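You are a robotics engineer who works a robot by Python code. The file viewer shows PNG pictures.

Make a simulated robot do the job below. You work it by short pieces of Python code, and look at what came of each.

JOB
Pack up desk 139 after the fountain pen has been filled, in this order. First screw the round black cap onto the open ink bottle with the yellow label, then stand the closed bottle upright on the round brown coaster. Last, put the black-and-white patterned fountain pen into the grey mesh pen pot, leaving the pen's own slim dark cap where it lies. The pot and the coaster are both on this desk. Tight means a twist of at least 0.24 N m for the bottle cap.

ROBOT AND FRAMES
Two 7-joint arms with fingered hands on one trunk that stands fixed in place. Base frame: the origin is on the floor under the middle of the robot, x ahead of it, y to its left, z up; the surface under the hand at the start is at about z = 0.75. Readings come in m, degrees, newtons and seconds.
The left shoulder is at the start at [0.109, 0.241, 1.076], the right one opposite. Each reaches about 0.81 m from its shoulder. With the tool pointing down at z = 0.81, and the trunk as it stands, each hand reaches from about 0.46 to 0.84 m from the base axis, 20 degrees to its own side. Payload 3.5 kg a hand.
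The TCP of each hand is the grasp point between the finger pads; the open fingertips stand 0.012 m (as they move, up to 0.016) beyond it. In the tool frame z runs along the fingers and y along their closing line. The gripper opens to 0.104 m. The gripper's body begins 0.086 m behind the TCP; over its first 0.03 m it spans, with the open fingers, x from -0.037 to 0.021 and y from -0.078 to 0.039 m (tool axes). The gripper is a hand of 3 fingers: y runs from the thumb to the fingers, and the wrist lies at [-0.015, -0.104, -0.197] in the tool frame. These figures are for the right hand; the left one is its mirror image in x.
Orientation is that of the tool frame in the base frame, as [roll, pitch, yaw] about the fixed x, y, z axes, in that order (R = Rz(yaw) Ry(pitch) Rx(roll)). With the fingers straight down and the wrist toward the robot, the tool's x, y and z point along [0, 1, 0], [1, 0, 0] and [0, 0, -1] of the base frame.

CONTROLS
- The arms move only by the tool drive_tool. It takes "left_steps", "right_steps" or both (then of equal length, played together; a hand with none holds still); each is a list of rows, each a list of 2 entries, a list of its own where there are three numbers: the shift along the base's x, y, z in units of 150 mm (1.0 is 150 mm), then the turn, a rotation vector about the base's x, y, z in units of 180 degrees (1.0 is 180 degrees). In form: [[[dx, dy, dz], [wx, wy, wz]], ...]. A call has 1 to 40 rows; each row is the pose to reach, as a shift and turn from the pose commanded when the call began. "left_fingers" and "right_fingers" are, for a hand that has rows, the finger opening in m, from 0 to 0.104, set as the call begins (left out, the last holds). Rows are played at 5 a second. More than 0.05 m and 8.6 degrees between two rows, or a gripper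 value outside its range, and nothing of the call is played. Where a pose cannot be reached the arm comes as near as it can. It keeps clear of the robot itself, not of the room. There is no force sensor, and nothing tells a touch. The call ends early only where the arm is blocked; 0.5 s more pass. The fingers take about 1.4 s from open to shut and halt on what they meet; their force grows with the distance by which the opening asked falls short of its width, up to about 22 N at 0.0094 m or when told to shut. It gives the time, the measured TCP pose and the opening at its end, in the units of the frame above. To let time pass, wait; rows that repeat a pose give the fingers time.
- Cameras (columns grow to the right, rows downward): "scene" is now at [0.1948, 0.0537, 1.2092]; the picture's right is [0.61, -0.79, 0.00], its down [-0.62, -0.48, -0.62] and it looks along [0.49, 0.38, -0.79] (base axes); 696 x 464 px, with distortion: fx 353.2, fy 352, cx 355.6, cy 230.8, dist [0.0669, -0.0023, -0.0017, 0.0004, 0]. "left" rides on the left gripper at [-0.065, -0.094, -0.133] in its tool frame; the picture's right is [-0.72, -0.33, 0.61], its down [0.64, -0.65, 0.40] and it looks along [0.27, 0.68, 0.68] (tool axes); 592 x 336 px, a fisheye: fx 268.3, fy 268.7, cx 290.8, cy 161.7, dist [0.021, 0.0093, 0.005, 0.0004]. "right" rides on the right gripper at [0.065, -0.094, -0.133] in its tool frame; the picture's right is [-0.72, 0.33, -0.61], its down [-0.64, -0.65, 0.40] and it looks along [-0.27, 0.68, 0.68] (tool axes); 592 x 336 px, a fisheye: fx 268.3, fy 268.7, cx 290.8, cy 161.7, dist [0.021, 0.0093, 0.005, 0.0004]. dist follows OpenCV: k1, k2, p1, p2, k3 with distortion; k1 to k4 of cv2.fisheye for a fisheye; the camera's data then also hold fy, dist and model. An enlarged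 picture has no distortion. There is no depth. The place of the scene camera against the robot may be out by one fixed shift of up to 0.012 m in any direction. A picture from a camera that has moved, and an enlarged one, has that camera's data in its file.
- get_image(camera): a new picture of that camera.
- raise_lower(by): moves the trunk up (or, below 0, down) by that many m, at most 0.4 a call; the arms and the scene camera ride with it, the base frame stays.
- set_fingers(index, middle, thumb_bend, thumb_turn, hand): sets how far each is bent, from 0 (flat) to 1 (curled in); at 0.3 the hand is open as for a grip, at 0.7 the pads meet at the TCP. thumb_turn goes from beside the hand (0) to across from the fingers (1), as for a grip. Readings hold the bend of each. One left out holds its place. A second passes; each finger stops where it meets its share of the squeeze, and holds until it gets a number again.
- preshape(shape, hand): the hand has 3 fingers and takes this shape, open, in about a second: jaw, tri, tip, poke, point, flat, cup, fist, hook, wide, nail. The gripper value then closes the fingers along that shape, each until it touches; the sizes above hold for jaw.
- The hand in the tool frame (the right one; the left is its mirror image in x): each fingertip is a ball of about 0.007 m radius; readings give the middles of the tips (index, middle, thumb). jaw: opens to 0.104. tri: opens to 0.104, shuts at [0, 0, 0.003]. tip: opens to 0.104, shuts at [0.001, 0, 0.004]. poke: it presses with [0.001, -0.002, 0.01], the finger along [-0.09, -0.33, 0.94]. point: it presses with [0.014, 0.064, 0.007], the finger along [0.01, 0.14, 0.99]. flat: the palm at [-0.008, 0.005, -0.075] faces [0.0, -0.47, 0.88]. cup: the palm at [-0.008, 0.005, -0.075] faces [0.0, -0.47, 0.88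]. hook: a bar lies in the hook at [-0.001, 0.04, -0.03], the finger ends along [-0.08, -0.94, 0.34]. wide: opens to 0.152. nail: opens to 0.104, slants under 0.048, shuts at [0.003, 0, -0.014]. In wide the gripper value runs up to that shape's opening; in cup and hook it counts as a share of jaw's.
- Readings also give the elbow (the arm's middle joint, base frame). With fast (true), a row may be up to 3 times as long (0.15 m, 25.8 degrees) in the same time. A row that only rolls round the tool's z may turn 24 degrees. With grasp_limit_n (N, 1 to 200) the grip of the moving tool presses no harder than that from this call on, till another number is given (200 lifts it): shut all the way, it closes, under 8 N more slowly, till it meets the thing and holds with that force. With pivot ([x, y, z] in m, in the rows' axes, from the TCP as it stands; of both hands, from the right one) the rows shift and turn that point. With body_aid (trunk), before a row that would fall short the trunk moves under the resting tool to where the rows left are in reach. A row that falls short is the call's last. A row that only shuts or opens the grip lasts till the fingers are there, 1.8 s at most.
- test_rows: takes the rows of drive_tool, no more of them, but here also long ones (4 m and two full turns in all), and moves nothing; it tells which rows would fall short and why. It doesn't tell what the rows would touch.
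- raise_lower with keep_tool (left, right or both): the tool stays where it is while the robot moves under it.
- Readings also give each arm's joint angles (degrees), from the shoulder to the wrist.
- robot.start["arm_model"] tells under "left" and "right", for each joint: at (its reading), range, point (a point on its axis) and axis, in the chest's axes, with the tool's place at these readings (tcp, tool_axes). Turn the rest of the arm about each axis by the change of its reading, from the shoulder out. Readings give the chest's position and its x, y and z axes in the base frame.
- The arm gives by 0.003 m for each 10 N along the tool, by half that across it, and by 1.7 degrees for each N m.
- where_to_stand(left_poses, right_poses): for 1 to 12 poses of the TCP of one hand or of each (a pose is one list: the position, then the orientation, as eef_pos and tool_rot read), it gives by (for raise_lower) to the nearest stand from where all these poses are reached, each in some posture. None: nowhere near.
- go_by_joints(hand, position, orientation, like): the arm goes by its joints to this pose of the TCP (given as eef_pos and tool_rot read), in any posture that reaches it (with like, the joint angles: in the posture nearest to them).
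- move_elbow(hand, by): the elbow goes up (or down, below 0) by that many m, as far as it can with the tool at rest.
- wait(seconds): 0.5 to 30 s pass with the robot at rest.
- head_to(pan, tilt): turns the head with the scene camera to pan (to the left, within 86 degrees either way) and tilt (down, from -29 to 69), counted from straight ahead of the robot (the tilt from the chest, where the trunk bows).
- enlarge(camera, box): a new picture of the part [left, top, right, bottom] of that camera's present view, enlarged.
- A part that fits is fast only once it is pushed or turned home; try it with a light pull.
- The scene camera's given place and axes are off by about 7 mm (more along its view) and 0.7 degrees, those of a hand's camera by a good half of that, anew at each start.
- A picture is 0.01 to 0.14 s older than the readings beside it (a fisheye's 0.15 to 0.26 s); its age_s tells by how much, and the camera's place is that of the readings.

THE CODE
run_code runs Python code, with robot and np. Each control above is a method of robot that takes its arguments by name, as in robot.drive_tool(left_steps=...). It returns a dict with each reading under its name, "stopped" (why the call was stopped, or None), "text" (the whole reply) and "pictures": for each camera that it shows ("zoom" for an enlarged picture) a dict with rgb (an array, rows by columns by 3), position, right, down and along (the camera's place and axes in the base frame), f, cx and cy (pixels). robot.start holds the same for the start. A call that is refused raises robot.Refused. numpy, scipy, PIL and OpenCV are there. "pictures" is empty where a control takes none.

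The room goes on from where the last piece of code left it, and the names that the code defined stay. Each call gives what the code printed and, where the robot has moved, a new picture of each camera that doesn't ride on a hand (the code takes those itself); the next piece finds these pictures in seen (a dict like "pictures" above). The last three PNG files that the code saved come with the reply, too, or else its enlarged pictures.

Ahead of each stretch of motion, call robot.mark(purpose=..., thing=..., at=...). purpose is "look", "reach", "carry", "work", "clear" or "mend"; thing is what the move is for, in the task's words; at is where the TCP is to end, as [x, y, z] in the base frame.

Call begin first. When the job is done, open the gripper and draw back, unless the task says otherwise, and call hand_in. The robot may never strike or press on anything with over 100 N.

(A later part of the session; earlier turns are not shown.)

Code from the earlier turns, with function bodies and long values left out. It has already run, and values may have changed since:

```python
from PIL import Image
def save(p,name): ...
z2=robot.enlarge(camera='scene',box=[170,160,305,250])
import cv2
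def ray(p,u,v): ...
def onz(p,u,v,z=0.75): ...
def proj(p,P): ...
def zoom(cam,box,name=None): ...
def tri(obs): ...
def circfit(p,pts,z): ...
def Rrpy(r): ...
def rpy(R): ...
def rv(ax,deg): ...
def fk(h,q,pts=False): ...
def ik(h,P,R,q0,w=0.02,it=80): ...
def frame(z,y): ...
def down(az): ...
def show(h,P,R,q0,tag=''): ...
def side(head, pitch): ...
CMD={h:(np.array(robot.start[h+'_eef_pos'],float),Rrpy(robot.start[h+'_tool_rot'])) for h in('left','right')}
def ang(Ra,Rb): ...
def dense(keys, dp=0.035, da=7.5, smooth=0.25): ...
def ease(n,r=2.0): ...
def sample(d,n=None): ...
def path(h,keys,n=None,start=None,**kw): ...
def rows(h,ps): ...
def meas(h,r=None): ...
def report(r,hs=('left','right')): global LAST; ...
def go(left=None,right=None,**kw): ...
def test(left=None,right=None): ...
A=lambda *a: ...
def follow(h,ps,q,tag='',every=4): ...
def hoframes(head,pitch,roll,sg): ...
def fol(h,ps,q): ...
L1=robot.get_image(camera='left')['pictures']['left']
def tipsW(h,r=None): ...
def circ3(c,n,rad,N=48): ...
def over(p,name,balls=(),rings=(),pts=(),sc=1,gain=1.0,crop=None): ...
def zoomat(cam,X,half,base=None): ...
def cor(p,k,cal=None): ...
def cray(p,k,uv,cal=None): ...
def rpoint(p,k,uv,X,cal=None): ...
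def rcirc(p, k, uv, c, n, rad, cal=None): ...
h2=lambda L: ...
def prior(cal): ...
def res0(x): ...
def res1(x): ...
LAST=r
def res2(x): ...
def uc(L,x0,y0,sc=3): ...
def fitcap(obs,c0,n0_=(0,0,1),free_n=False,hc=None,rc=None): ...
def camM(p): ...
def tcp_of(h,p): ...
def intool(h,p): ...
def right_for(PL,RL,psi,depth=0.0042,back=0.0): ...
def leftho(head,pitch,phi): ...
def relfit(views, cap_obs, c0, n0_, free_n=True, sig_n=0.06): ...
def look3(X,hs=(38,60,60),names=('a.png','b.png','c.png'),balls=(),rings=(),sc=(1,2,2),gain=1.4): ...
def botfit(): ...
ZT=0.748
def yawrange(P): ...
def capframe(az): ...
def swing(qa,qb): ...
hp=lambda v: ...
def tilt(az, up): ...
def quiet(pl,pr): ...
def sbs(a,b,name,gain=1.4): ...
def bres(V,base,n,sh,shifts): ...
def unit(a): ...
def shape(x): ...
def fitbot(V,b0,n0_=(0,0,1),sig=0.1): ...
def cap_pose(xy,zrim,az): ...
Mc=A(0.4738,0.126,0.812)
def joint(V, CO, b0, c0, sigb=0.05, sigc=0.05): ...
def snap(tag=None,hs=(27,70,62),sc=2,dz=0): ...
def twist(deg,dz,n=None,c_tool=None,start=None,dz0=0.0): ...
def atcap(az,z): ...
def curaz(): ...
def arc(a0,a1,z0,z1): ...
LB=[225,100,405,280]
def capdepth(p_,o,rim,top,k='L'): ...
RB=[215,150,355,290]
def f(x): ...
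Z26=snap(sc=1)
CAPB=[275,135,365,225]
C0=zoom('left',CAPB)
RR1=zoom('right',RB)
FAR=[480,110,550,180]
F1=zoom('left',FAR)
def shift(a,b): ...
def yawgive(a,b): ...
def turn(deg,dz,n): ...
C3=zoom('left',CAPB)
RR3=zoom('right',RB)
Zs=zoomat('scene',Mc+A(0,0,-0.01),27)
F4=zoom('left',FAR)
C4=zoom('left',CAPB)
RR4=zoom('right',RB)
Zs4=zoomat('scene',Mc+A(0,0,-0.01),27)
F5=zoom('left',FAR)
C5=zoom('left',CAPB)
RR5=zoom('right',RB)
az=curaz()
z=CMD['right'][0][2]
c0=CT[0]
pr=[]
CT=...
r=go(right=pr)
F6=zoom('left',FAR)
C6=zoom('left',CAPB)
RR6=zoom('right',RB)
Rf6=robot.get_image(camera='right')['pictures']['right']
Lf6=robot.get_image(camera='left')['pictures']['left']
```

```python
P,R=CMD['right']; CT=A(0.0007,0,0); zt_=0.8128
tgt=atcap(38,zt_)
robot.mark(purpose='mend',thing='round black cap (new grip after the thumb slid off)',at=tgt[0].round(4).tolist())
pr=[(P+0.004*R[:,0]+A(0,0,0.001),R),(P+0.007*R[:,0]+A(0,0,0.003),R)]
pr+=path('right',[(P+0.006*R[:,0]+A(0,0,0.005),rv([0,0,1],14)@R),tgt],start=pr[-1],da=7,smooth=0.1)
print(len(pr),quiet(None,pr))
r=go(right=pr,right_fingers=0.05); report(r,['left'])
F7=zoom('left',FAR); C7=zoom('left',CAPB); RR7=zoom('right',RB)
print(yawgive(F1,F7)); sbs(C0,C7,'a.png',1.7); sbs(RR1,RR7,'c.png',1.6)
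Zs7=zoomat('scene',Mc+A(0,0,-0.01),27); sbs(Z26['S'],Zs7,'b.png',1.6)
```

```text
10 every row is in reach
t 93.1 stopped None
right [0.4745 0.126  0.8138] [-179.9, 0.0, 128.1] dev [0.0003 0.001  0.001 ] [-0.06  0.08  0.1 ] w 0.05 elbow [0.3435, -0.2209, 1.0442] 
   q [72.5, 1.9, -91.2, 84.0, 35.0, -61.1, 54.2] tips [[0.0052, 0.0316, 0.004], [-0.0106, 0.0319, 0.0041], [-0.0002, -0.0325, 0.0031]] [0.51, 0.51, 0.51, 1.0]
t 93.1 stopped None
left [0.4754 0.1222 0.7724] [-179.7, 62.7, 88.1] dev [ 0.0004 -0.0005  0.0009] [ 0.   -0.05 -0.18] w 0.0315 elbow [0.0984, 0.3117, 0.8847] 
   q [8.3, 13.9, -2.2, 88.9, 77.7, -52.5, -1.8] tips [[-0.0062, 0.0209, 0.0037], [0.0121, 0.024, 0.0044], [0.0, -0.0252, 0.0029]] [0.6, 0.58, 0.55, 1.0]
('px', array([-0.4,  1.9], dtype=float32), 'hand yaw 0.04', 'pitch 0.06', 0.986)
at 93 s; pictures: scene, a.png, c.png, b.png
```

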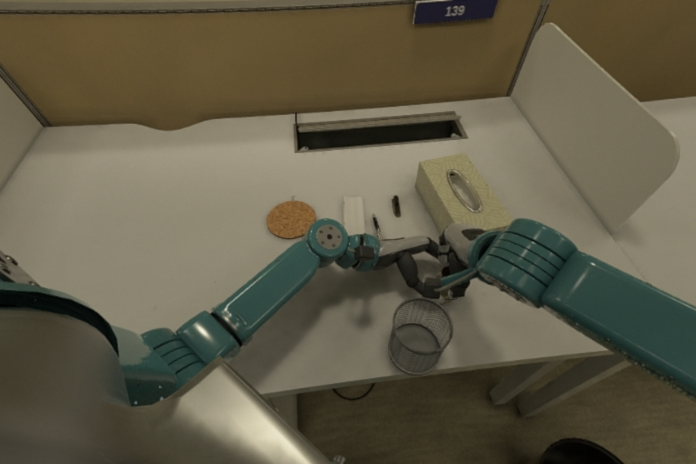

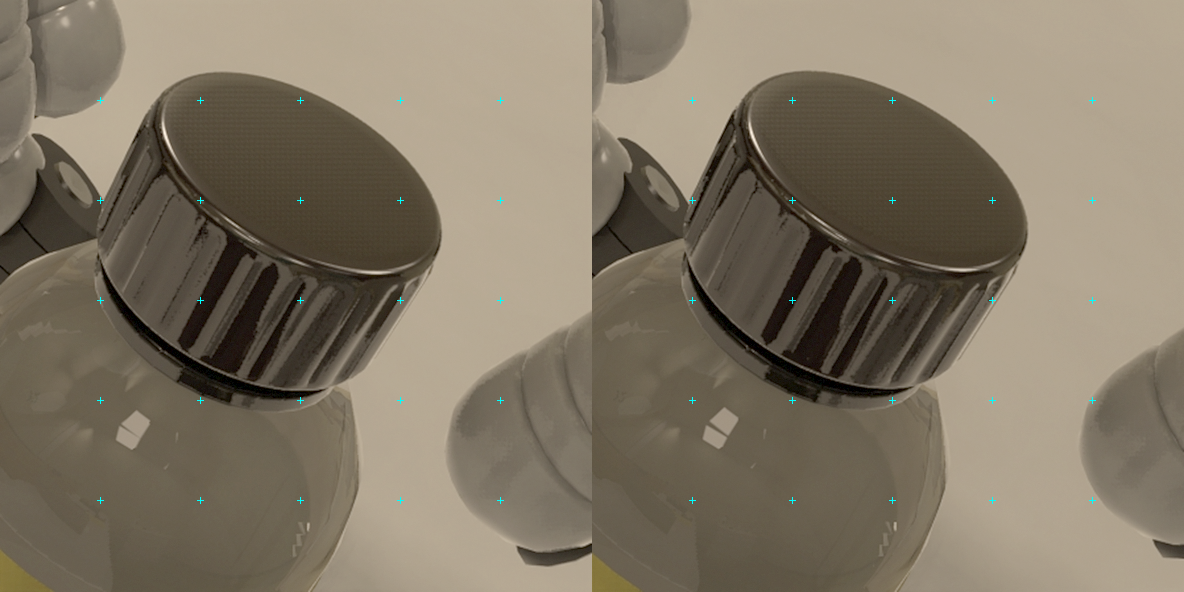

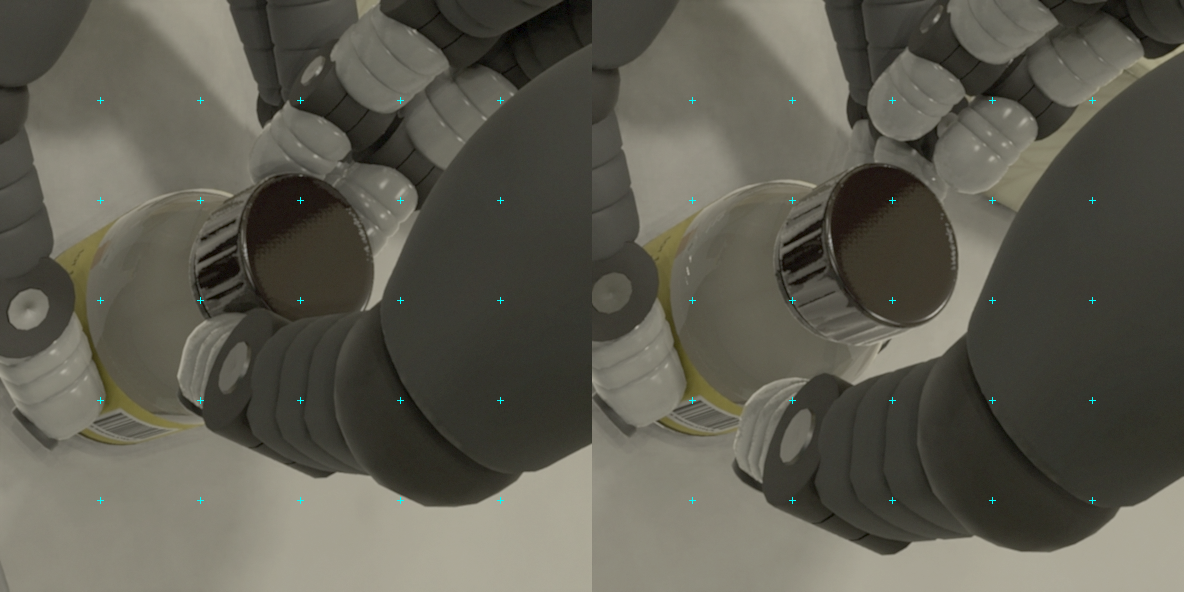

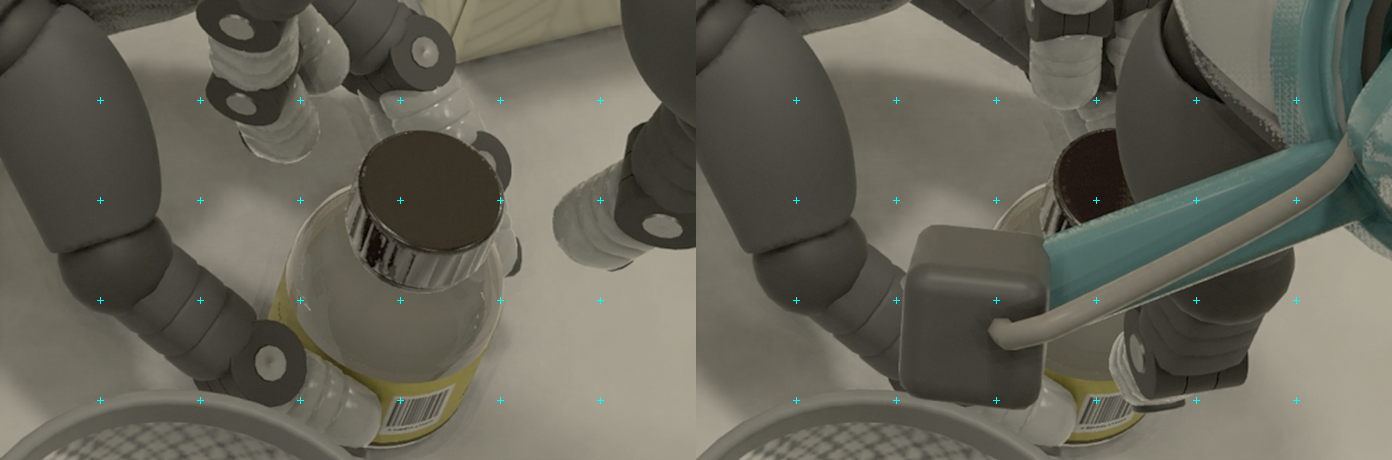

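```python
def givedeg(a,b):
    d,cc=shift(a,b); H,W=a['rgb'].shape[:2]; u,v=W/2,H/2
    r0=ray(a,u,v)[1]; r1=ray(a,u+d[0],v+d[1])[1]
    return float(np.degrees(np.arctan2(r1[1],r1[0])-np.arctan2(r0[1],r0[0])))
CT=A(-0.0005,0,0)
robot.mark(purpose='work',thing='tighten the round black cap',at=atcap(20,zt_)[0].round(4).tolist())
r=go(right=[atcap(38,zt_)]*2,right_fingers=0.0,grasp_limit_n=200)
F8=zoom('left',FAR); C8=zoom('left',CAPB); RR8=zoom('right',RB); print('give',round(givedeg(F7,F8),2))
az=curaz(); pr=[]
for s_ in ease(3,1.5)[0]:
    CT=A(-0.0005-0.0015*s_,0,0); pr.append(atcap(az-12*s_,zt_))
r=go(right=pr)
F9=zoom('left',FAR); C9=zoom('left',CAPB); RR9=zoom('right',RB); print('give',round(givedeg(F7,F9),2))
sbs(C8,C9,'a.png',1.7); sbs(RR8,RR9,'c.png',1.6)
```

```text
t 94.0 stopped None
right [0.4741 0.1264 0.8138] [179.9, 0.1, 128.0] dev [0.0007 0.0004 0.001 ] [-0.02 -0.14  0.  ] w 0.0306 elbow [0.3467, -0.221, 1.0443] 
   q [72.5, 1.8, -91.2, 84.0, 34.8, -61.3, 54.4] tips [[0.0063, 0.0198, 0.0046], [-0.0114, 0.0229, 0.0041], [-0.0002, -0.0252, 0.0031]] [0.6, 0.59, 0.56, 1.0]
give 0.01
t 95.3 stopped None
right [0.4754 0.1274 0.8133] [180.0, -0.1, 115.9] dev [0.0025 0.     0.0005] [ 0.09  0.04 -0.1 ] w 0.0178 elbow [0.3383, -0.2059, 1.0404] 
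   q [71.1, -1.1, -90.8, 83.7, 29.0, -69.6, 66.9] tips [[0.0066, 0.0155, 0.004], [-0.0112, 0.0147, 0.0041], [-0.0012, -0.0187, 0.003]] [0.64, 0.64, 0.62, 1.0]
give 0.08
at 95 s; pictures: scene, a.png, c.png
```

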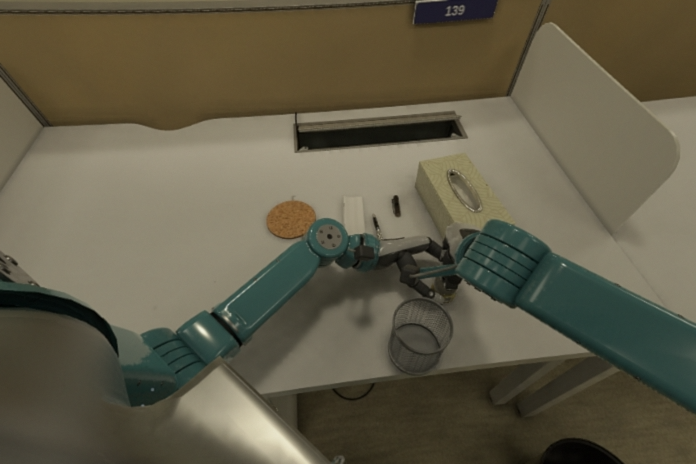

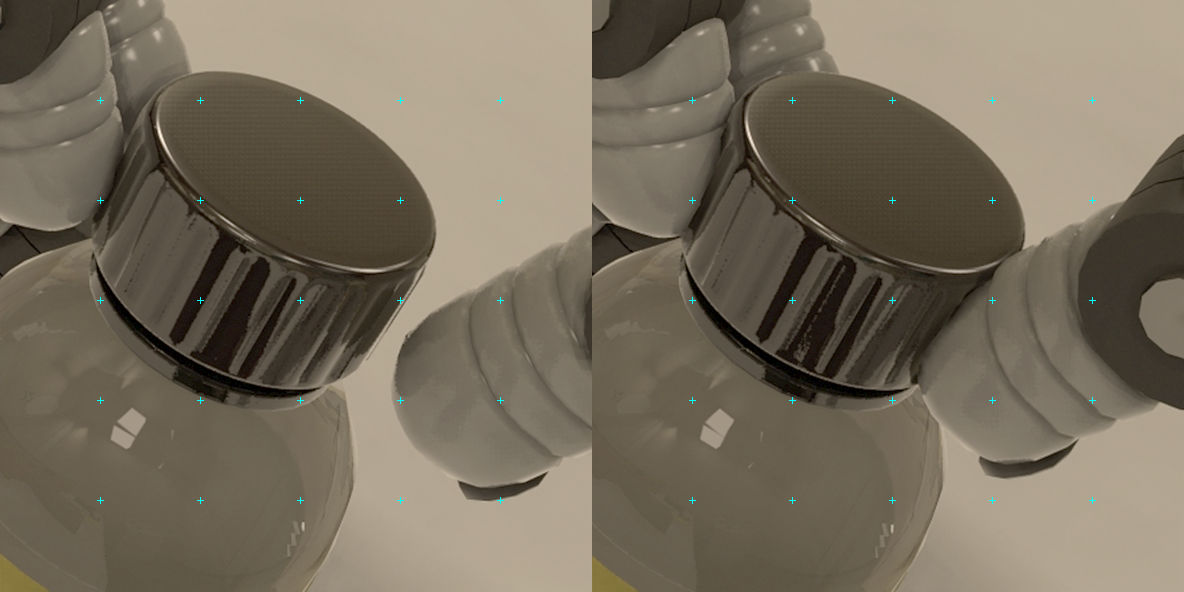

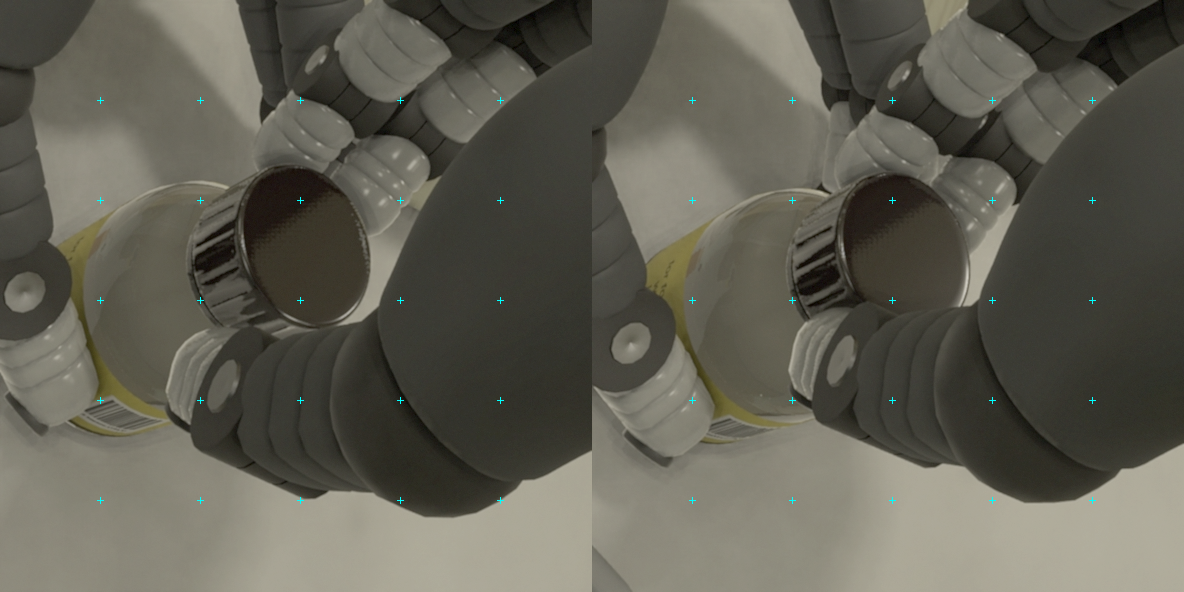

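```python
hist=[(F9,C9,RR9,givedeg(F7,F9))]
for i in range(3):
    az=curaz(); CT=CT+A(0.0004,0,0)
    r=go(right=[atcap(az-3,zt_)])
    F_,C_,R_=zoom('left',FAR),zoom('left',CAPB),zoom('right',RB); g=givedeg(F7,F_); hist.append((F_,C_,R_,g))
    print('GIVE %.2f -> %.2f N m'%(g,g/1.7),'left',LAST['left_eef_pos'],LAST['left_tool_rot'])
    if g>0.52 or (g-hist[-2][3]<0.015): break
sbs(hist[0][1],hist[-1][1],'a.png',1.7); sbs(hist[0][2],hist[-1][2],'c.png',1.6)
```

```text
t 96.0 stopped None
right [0.4757 0.1271 0.8134] [179.8, -0.1, 113.4] dev [0.0026 0.     0.0006] [ 0.17 -0.14  0.4 ] w 0.0172 elbow [0.3401, -0.201, 1.0367] 
   q [70.7, -1.7, -90.5, 83.5, 27.8, -71.5, 69.2] tips [[0.0082, 0.0147, 0.0038], [-0.01, 0.0147, 0.0044], [-0.0012, -0.0187, 0.003]] [0.64, 0.64, 0.62, 1.0]
GIVE 0.12 -> 0.07 N m left [0.4754, 0.122, 0.7724] [-179.1, 62.8, 88.7]
t 96.7 stopped None
right [0.4758 0.1269 0.8134] [-179.9, 0.1, 110.3] dev [0.0025 0.0002 0.0006] [-0.13  0.06  0.3 ] w 0.0166 elbow [0.334, -0.197, 1.035] 
   q [70.2, -2.6, -90.1, 82.8, 27.0, -73.8, 71.5] tips [[0.0079, 0.0147, 0.0043], [-0.0095, 0.0161, 0.0035], [-0.0026, -0.0176, 0.0034]] [0.64, 0.64, 0.62, 1.0]
GIVE 0.20 -> 0.12 N m left [0.4754, 0.1219, 0.7725] [-179.1, 62.8, 88.6]
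t 97.2 stopped None
right [0.4739 0.1263 0.8147] [179.9, -0.2, 107.5] dev [ 0.0004 -0.0001  0.0019] [ 0.22 -0.04  0.5 ] w 0.0168 elbow [0.3332, -0.1921, 1.0327] 
   q [69.8, -3.2, -89.8, 82.6, 25.9, -75.7, 73.9] tips [[0.0066, 0.0156, 0.0037], [-0.0095, 0.0161, 0.0035], [-0.002, -0.0193, 0.0034]] [0.64, 0.64, 0.62, 1.0]
GIVE 0.32 -> 0.19 N m left [0.4763, 0.1236, 0.7714] [-179.4, 62.8, 88.0]
at 97 s; pictures: scene, a.png, c.png
```

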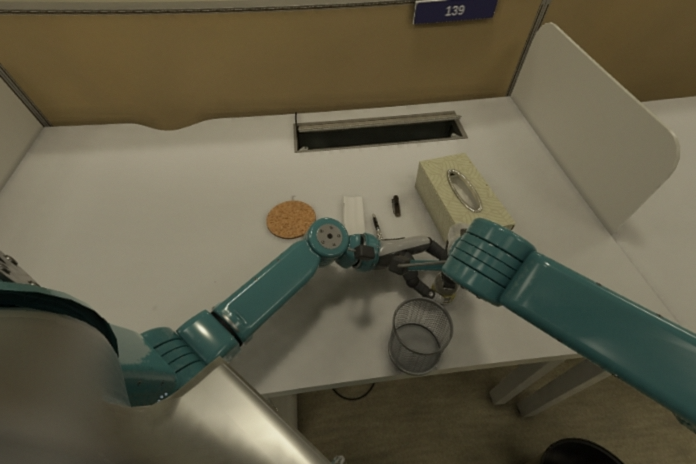

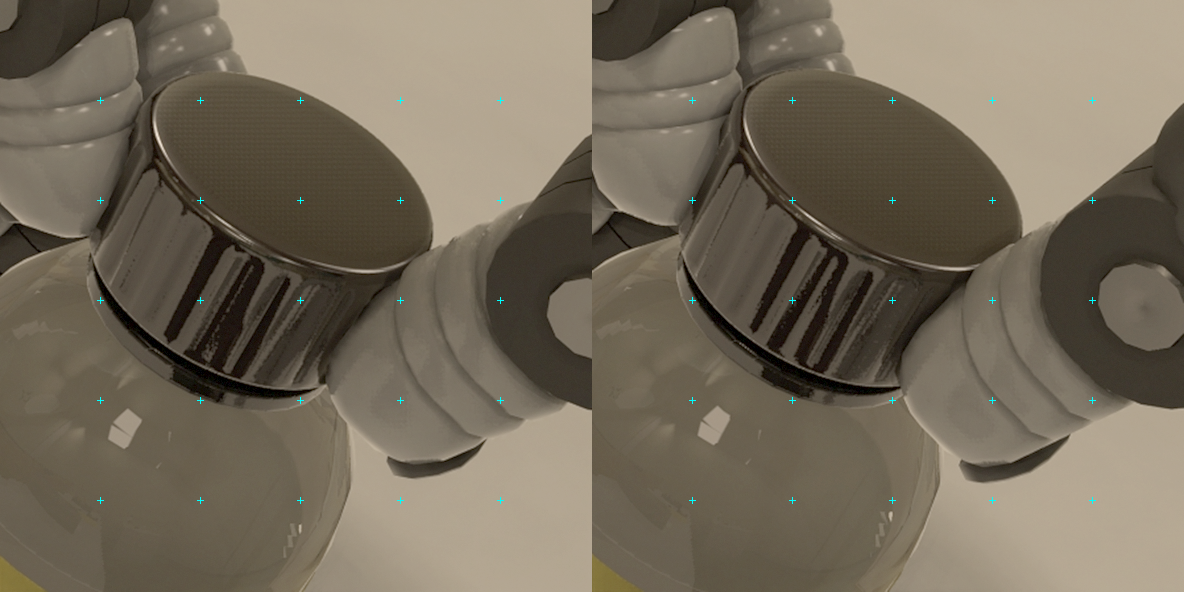

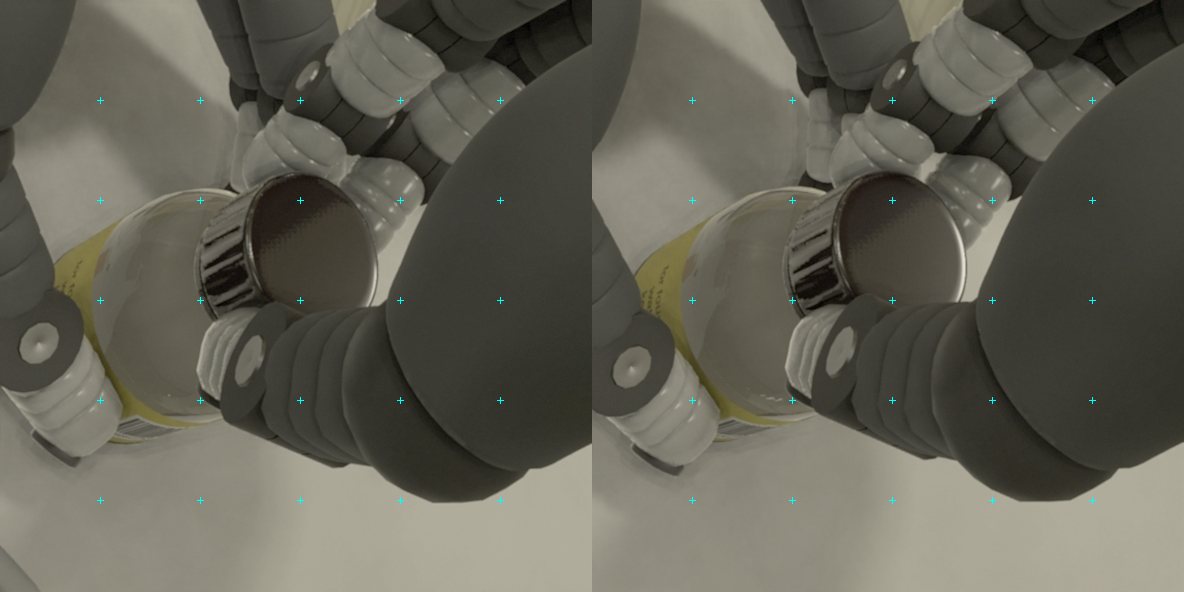

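```python
for i in range(3):
    az=curaz(); CT=CT+A(0.0003,0,0)
    r=go(right=[atcap(az-3,zt_)])
    F_,C_,R_=zoom('left',FAR),zoom('left',CAPB),zoom('right',RB); g=givedeg(F7,F_); hist.append((F_,C_,R_,g))
    print('GIVE %.2f -> %.2f N m'%(g,g/1.7),'left',LAST['left_eef_pos'],LAST['left_tool_rot'])
    if g>0.55 or (g-hist[-2][3]<0.03): break
sbs(hist[3][1],hist[-1][1],'a.png',1.7); sbs(hist[3][2],hist[-1][2],'c.png',1.6)
```

```text
t 97.8 stopped None
right [0.4741 0.1264 0.8147] [179.8, -0.2, 104.6] dev [0.0005 0.0003 0.0019] [ 0.24 -0.14  0.6 ] w 0.0163 elbow [0.335, -0.1913, 1.0325] 
   q [69.2, -4.0, -89.5, 82.1, 24.7, -77.7, 76.3] tips [[0.0066, 0.0156, 0.0037], [-0.0095, 0.0161, 0.0035], [-0.002, -0.0193, 0.0034]] [0.64, 0.64, 0.62, 1.0]
GIVE 0.47 -> 0.28 N m left [0.4762, 0.1233, 0.7715] [-179.4, 62.7, 87.9]
t 98.3 stopped None
right [0.4757 0.1272 0.8138] [179.9, -0.3, 101.8] dev [0.002  0.0014 0.001 ] [ 0.31 -0.04  0.8 ] w 0.0164 elbow [0.3327, -0.1858, 1.0305] 
   q [68.9, -5.0, -89.1, 81.2, 24.1, -79.7, 78.3] tips [[0.0081, 0.0155, 0.0042], [-0.0096, 0.016, 0.0041], [-0.002, -0.0193, 0.0034]] [0.64, 0.64, 0.62, 1.0]
GIVE 0.57 -> 0.34 N m left [0.4763, 0.1233, 0.7714] [-179.4, 62.8, 87.9]
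at 98 s; pictures: scene, a.png, c.png
```

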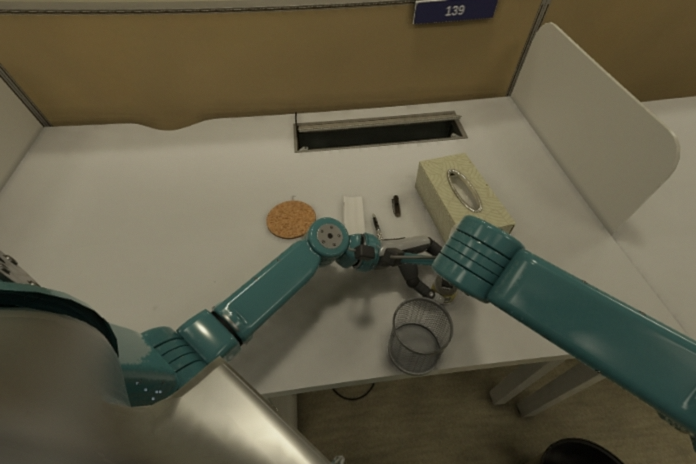

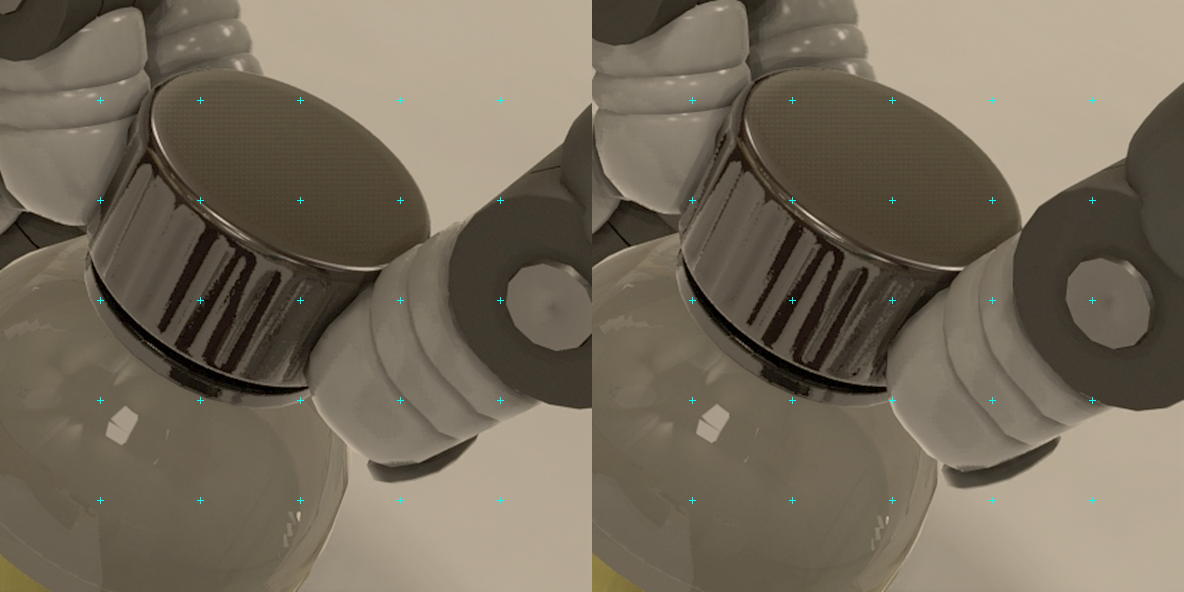

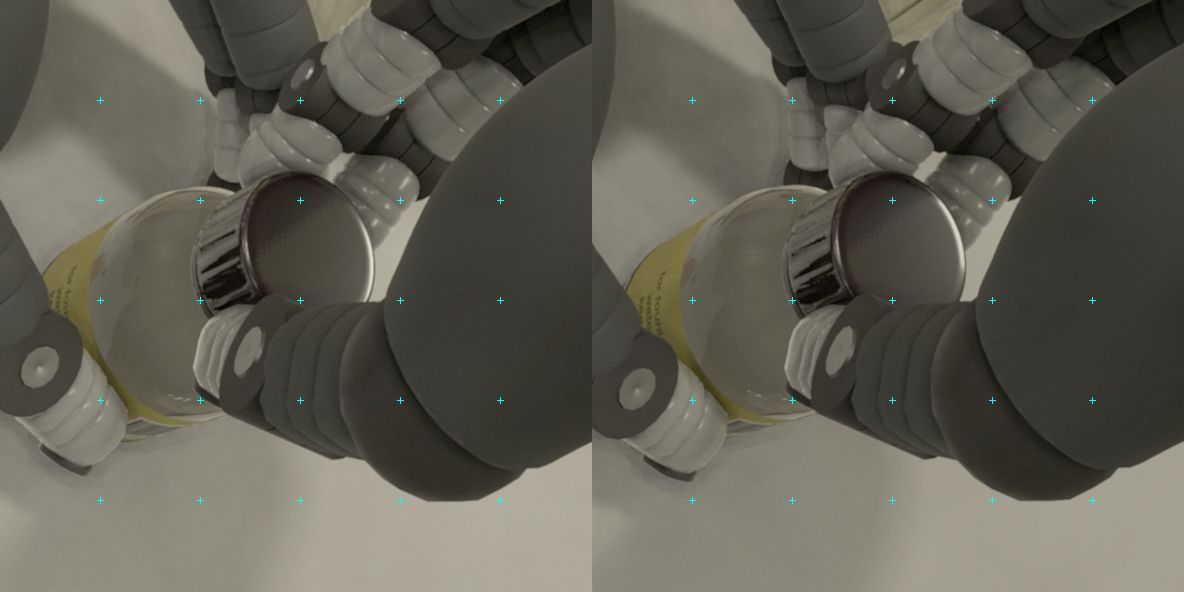

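```python
def orange_edge(p_):
    a=np.asarray(p_['rgb']).astype(float); m=((a[...,0]-a[...,2])/(a[...,0]+10)>0.47)&(a[...,0]>70)&(a[...,0]>1.22*a[...,1])
    m=cv2.morphologyEx(m.astype('uint8'),cv2.MORPH_CLOSE,np.ones((7,7))); return m
cpts=[(328,205),(345,155),(400,108),(480,85),(555,92),(605,130),(623,180),(603,235),(545,280),(460,297),(390,283),(342,250)]
zc2=z2['pictures']['zoom']
for z in (0.752,0.754,0.756): print(z,circfit(cor(zc2,'S'),cpts,z),circfit(cor(L1,'L'),[(351,150),(365,115),(405,97),(440,108),(453,135),(440,172),(400,193),(365,182)],z))
COA=A(0.434,0.453,0.7535)
Rl=CMD['left'][1]; Rco=rv([0,0,1],22)@Rl
qLn=np.array(LAST['left_joint angles'])
seq=[(COA+A(0,0,0.035),Rco),(COA+A(-0.02,0.06,0.09),Rco),(A(0.522,0.298,0.80),down(-40.5)),(A(0.522,0.298,0.76),down(-40.5)),(A(0.522,0.298,0.86),down(-40.5))]
q=qLn
for k0,k1 in zip([CMD['left']]+seq[:-1],seq):
    q,e,m,el,_=fol('left',path('left',[k1],n=8,start=k0),q); print('  ',q.round(0),round(e,4),round(m),el.round(2))
def under(h,p):
    h=np.radians(h);p=np.radians(p); return frame([np.cos(h)*np.cos(p),np.sin(h)*np.cos(p),-np.sin(p)],[np.sin(h),-np.cos(h),0])
for h in (50,25,0,-25,-50):
  for p_ in (15,35):
    k1=(A(0.364,0.114,0.93),under(h,p_)); k2=(A(0.364,0.114,0.84),under(h,p_))
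    q1,e,m,el,_=fol('left',path('left',[k1],n=10,start=seq[-1])+[k2,k2],q)
    print(h,p_,q1.round(0),round(e,4),round(m),el.round(2),quiet(seq+[k1,k2],None)[:90])
```

```text
0.752 (array([0.4358, 0.4547, 0.0503]), np.float64(0.001334959003339721)) (array([0.4377, 0.4547, 0.0501]), np.float64(0.0015965885385128206))
0.754 (array([0.4348, 0.453 , 0.0501]), np.float64(0.001329078482502792)) (array([0.4365, 0.4542, 0.0496]), np.float64(0.0015814582158478474))
0.756 (array([0.4337, 0.4512, 0.0499]), np.float64(0.00132319796179374)) (array([0.4353, 0.4537, 0.0492]), np.float64(0.001566327893153148))
   [  0.  33.  30.  70. 103. -64. -16.] 0.0 51 [0.06 0.42 0.93]
   [ -1.  41.  37.  67. 106. -72. -13.] 0.0 43 [0.06 0.45 0.96]
   [ 28.  40. -16.  93.  60. -68. -28.] 0.0 47 [0.18 0.43 0.96]
   [ 27.  38. -18.  87.  59. -63. -32.] 0.0 52 [0.18 0.42 0.95]
   [ 33.  44. -16.  99.  63. -74. -21.] 0.0 41 [0.19 0.44 0.99]
50 15 [ 18.  20. -81. 118. -67. -97.   1.] 0.0 18 [0.12 0.31 0.89] left hand would fall short: row 6, 7 (row 6: the arm would meet the other arm; short by 0.
50 35 [ 21.  23. -75. 130. -46. -99.   5.] 0.0068 14 [0.14 0.33 0.9 ] left hand would fall short: row 6, 7 (row 6: the arm would meet the other arm; short by 0.
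25 15 [ 19.  39. -84. 129. -63. -73.   4.] 0.0232 15 [0.12 0.41 0.93] left hand would fall short: row 6, 7 (row 6: joint 4 at its end (1 is at the shoulder); sh
25 35 [ 32.  43. -86. 139. -34. -78.   8.] 0.0505 5 [0.17 0.42 0.96] left hand would fall short: row 6, 7 (row 6: joint 4 at its end (1 is at the shoulder); sh
0 15 [ -32.  -14.    3.  131.   66.  -50. -161.] 0.0263 9 [-0.1   0.17  0.94] left hand would fall short: row 6 (row 6: joint 4 at its end (1 is at the shoulder); short
0 35 [ -24.  -17.    3.  140.   39.  -71. -127.] 0.055 4 [-0.06  0.15  0.92] left hand would fall short: row 6, 7 (row 6: the arm would meet the other arm; short by 0.
-25 15 [ 28.  66. -76. 125.  54.  13. -98.] 0.0 19 [0.13 0.51 1.04] every row is in reach
-25 35 [   0.   52.  -28.  132.   69.  -35. -103.] 0.0018 12 [0.07 0.47 0.98] left hand would fall short: row 6, 7 (row 6: the arm would meet the other arm; short by 0.
-50 15 [  -2.   33.  -10.  110.  106.  -70. -164.] 0.0 8 [0.06 0.4  0.92] every row is in reach
-50 35 [   9.   42.  -20.  118.   96.  -68. -134.] 0.0 26 [0.1  0.43 0.95] every row is in reach
at 98 s; pictures: scene
```

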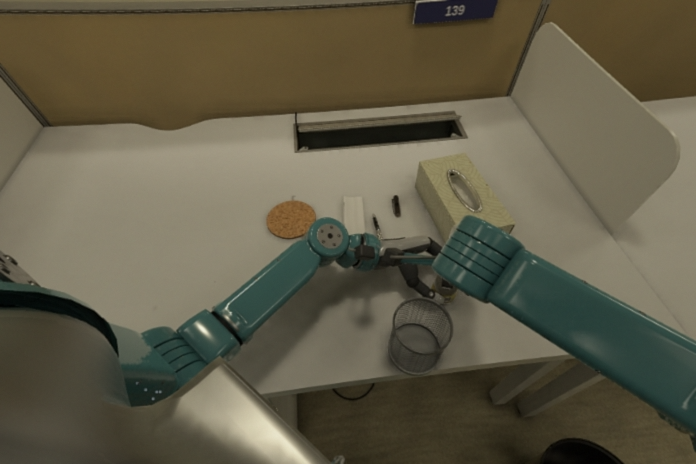

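```python
COA=A(0.4352,0.4535,0.7535)
P,R=CMD['right']; REST=(A(0.44,-0.08,0.95),down(55))
robot.mark(purpose='clear',thing='round black cap (right hand lets go)',at=REST[0].tolist())
pr=[(P,R)]+path('right',[(P+A(0,0,0.05),R),(P+A(0,-0.03,0.11),rv([0,0,1],12)@R),REST],dp=0.032,da=7.5,smooth=0.2)
print(len(pr),quiet(None,pr))
r=go(right=pr,right_fingers=0.06)
Z30=snap(hs=(27,70,None) if False else (27,70,45),sc=1)
F30=zoom('left',FAR); print('give after release',round(givedeg(F7,F30),2))
```

```text
12 every row is in reach
t 102.3 stopped None
right [ 0.4409 -0.0791  0.9519] [179.9, 0.0, 145.0] dev [0.0009 0.0009 0.0019] [ 0.08 -0.06  0.  ] w 0.0585 elbow [0.2985, -0.4345, 1.1087] 
   q [79.8, 44.7, -74.2, 122.7, 66.5, -64.3, 22.4] tips [[0.0056, 0.0368, 0.0045], [-0.0111, 0.0369, 0.0043], [-0.0001, -0.0384, 0.0037]] [0.47, 0.47, 0.48, 1.0]
give after release 0.02
at 102 s; pictures: scene, a.png, b.png, c.png
```

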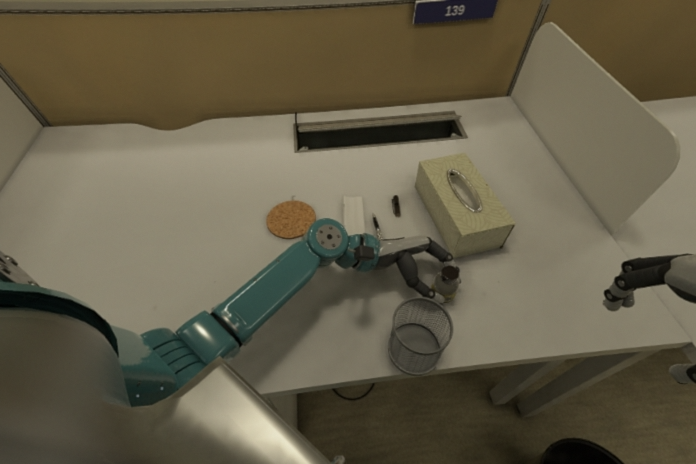

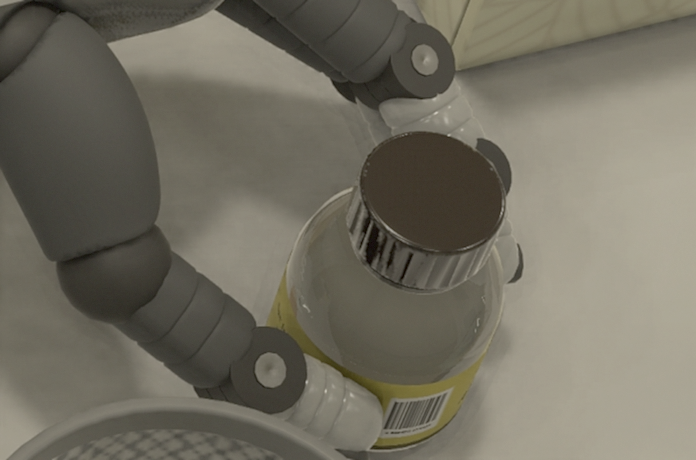

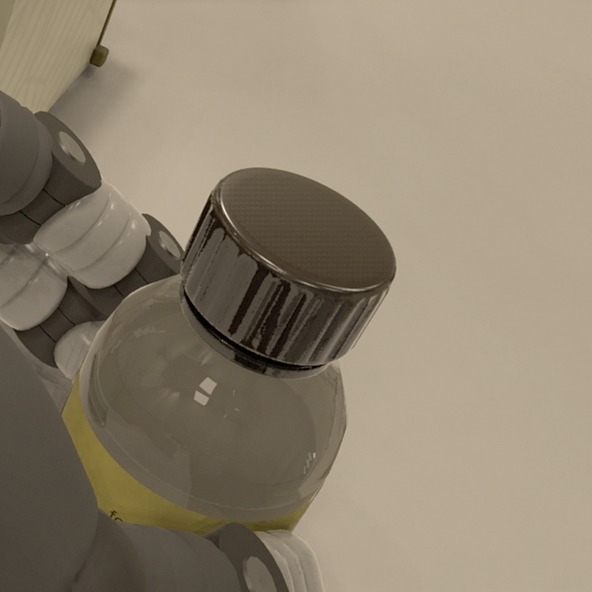

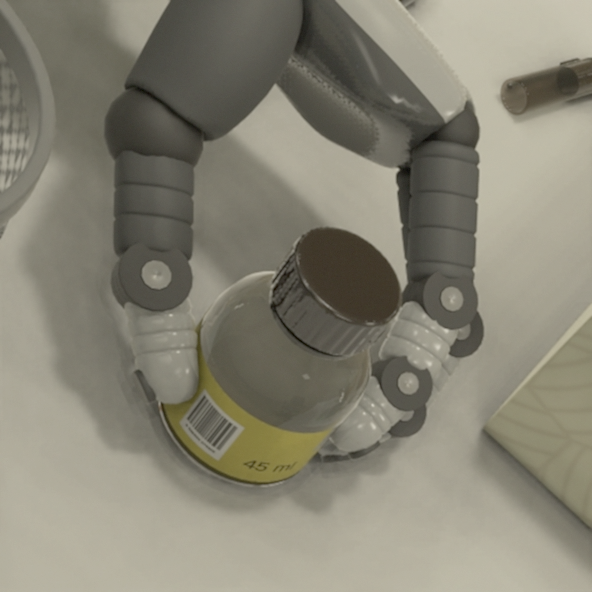

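```python
print(Z30['S']['position'],Z26['S']['position'],Z30['S']['cx'],Z30['S']['cy'],LAST['chest position'])
P,R=CMD['left']; Rco=rv([0,0,1],22)@R
off=P-A(0.4738,0.126,ZT)      # TCP relative to the bottle's base
Pco=COA+rv([0,0,1],22)@off
robot.mark(purpose='carry',thing='closed ink bottle onto the round brown coaster',at=Pco.round(4).tolist())
pl=path('left',[(P+A(0,0.004,0.03),R),(A(0.468,0.27,P[2]+0.042),rv([0,0,1],9)@R),(Pco+A(0.004,-0.025,0.032),rv([0,0,1],21)@R),(Pco+A(0,0,0.009),Rco)],dp=0.028,da=6,smooth=0.2)
print(len(pl),quiet(pl,None))
za=zoom('left',LB)
r=go(left=pl)
zb=zoom('left',LB); sbs(za,zb,'a.png',1.6)
Bc=COA+A(0,0,0.04)
Z31={'S':zoomat('scene',Bc+A(0,0,-0.015),34),'L':zoomat('left',Bc+A(0,0,0.01),80)}
rg=[(COA,[0,0,1],0.05)]+[(COA+A(0,0,0.009+h),[0,0,1],rr) for h,rr in((0.0068,0.0213),(0.0319,0.0213),(0.069,0.0138))]
over(cor(Z31['S'],'S'),'b.png',rings=rg,gain=1.5,sc=2); over(cor(Z31['L'],'L'),'c.png',rings=rg,gain=1.5,sc=2)
```

```text
[0.1483 0.0536 1.3119] [0.1481 0.0538 1.3125] -368.9 -163.3 [0.0535, 0.0008, 1.1802]
15 every row is in reach
t 105.8 stopped None
left [0.4377 0.4514 0.7857] [-179.6, 63.0, 110.2] dev [ 0.0001  0.0005 -0.0003] [-0.28 -0.1  -0.16] w 0.0325 elbow [0.0672, 0.4125, 0.9279] 
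   q [1.8, 32.2, 30.2, 68.7, 101.9, -65.1, -16.8] tips [[-0.0051, 0.0211, 0.0041], [0.0117, 0.0245, 0.0043], [0.0002, -0.0259, 0.0017]] [0.6, 0.58, 0.55, 1.0]
at 106 s; pictures: scene, a.png, b.png, c.png
```

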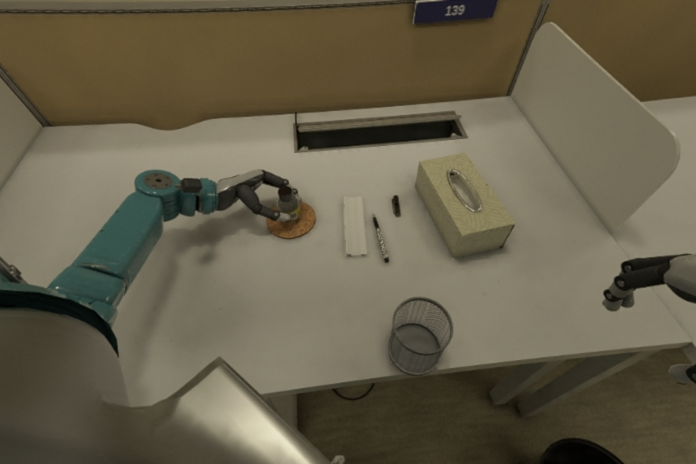

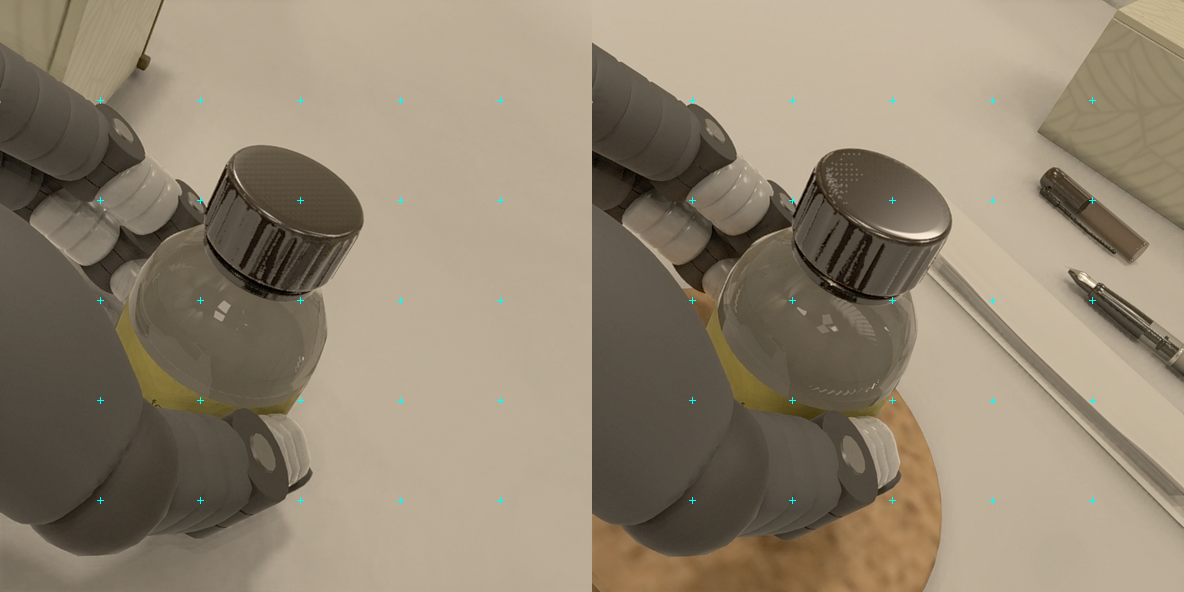

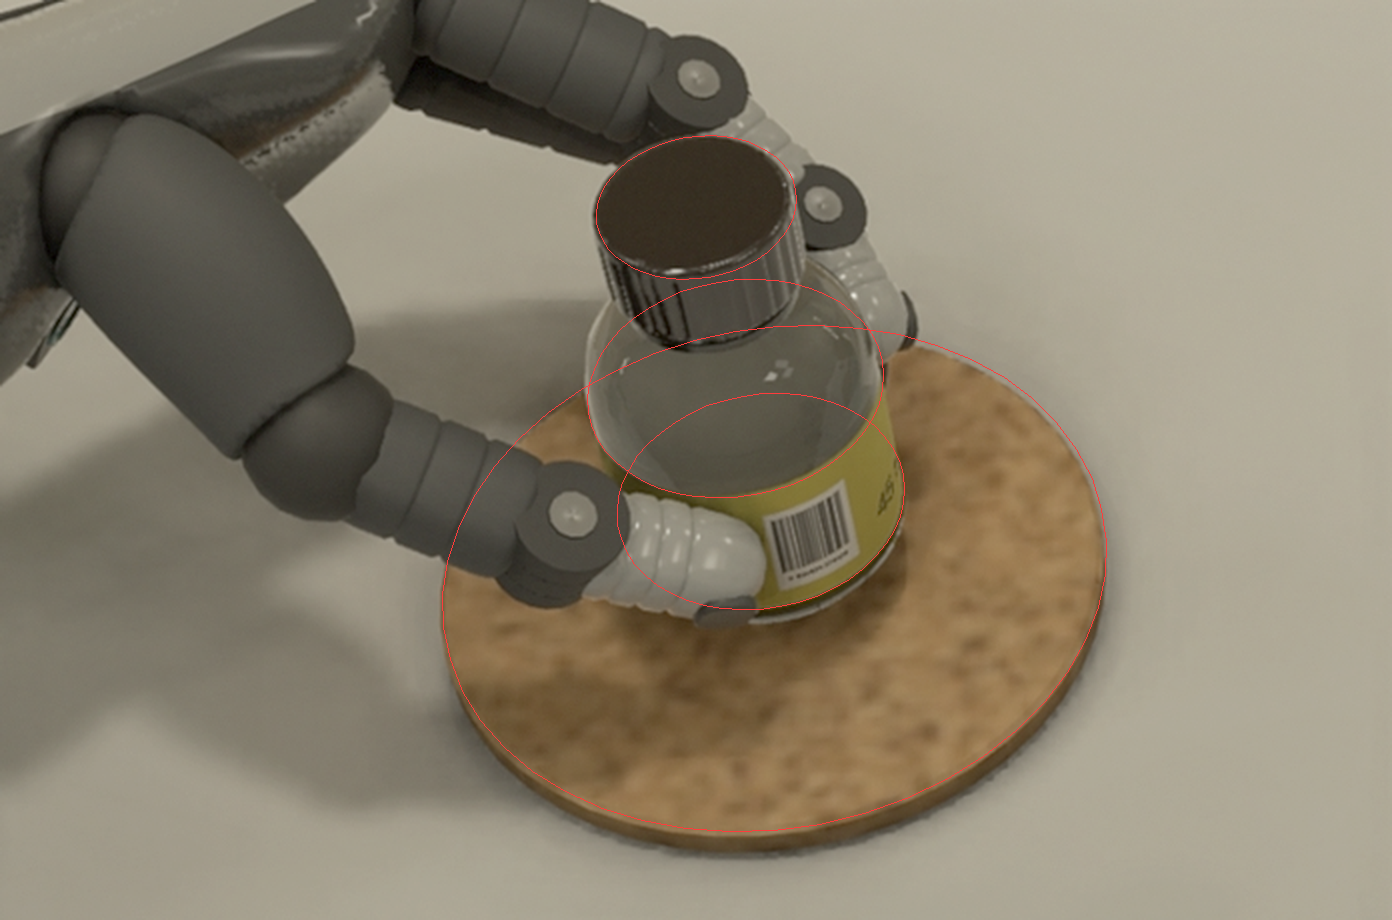

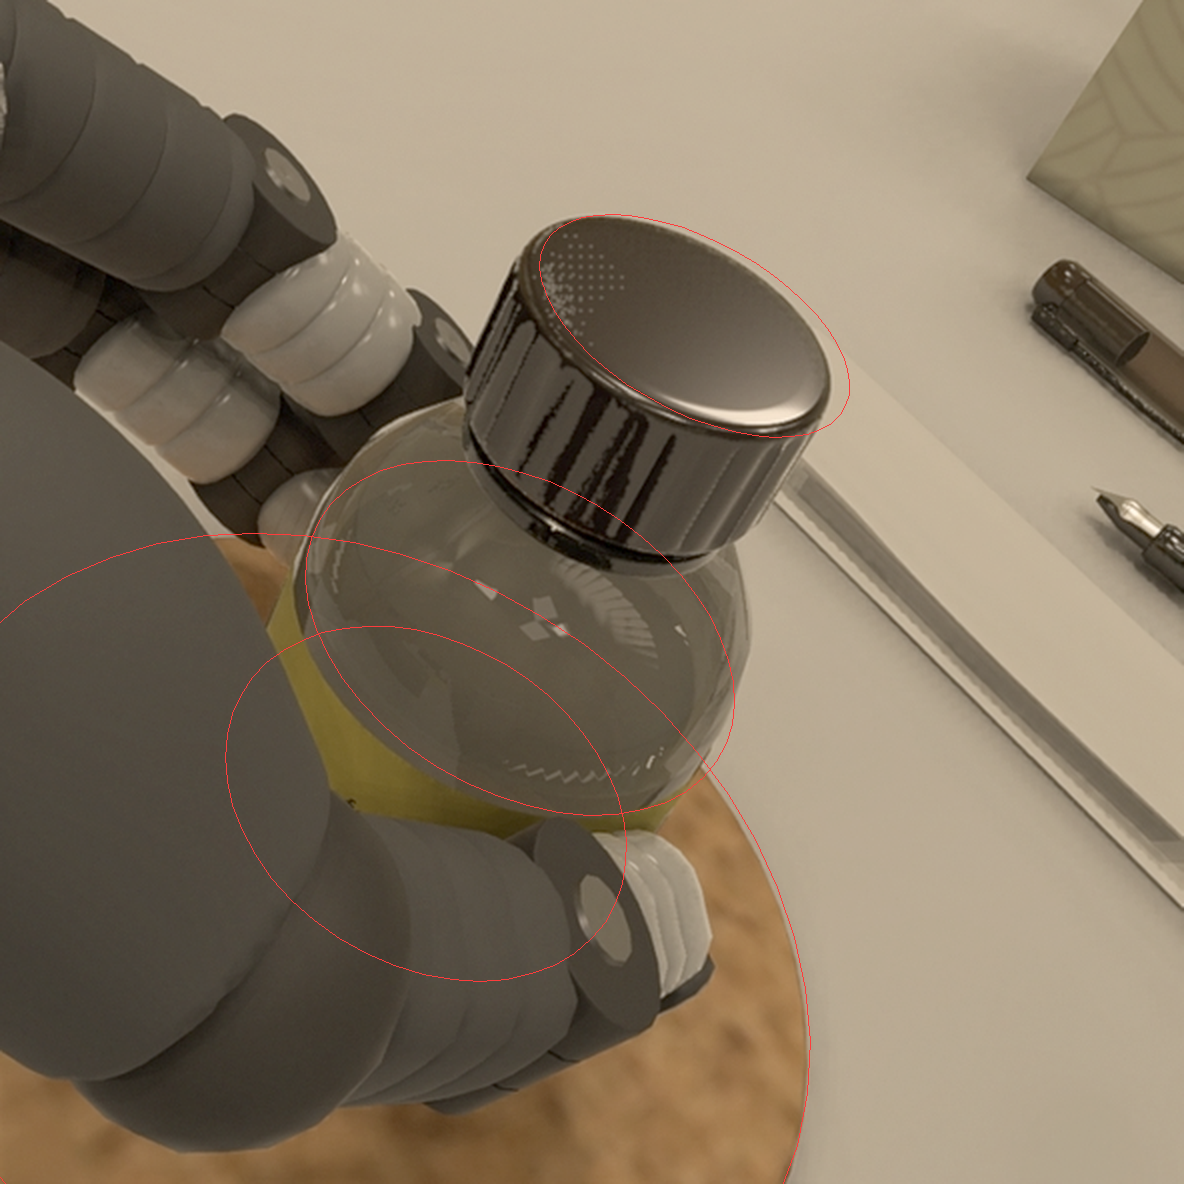

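```python
robot.mark(purpose='carry',thing='ink bottle',at=[float(x) for x in Pco])
pl=[(Pco+[0,0,0.004],Rco),(Pco+[0,0,0.001],Rco),(Pco,Rco)]
r=go(left=pl)
Z=look3(COA+[0,0,0.03],hs=(45,110,None),rings=[(COA,[0,0,1],0.05)],sc=(1,1,1))
```

```text
t 106.6 stopped None
left [0.4388 0.4517 0.7783] [-179.6, 63.0, 110.2] dev [0.0012 0.0008 0.0013] [-0.28 -0.1  -0.16] w 0.0324 elbow [0.0737, 0.4129, 0.9279] 
   q [2.8, 31.9, 29.9, 66.4, 102.0, -65.4, -18.7] tips [[-0.0061, 0.0215, 0.0042], [0.0111, 0.0233, 0.0039], [0.0002, -0.0259, 0.0017]] [0.6, 0.58, 0.55, 1.0]
at 107 s; pictures: scene, a.png, b.png
```

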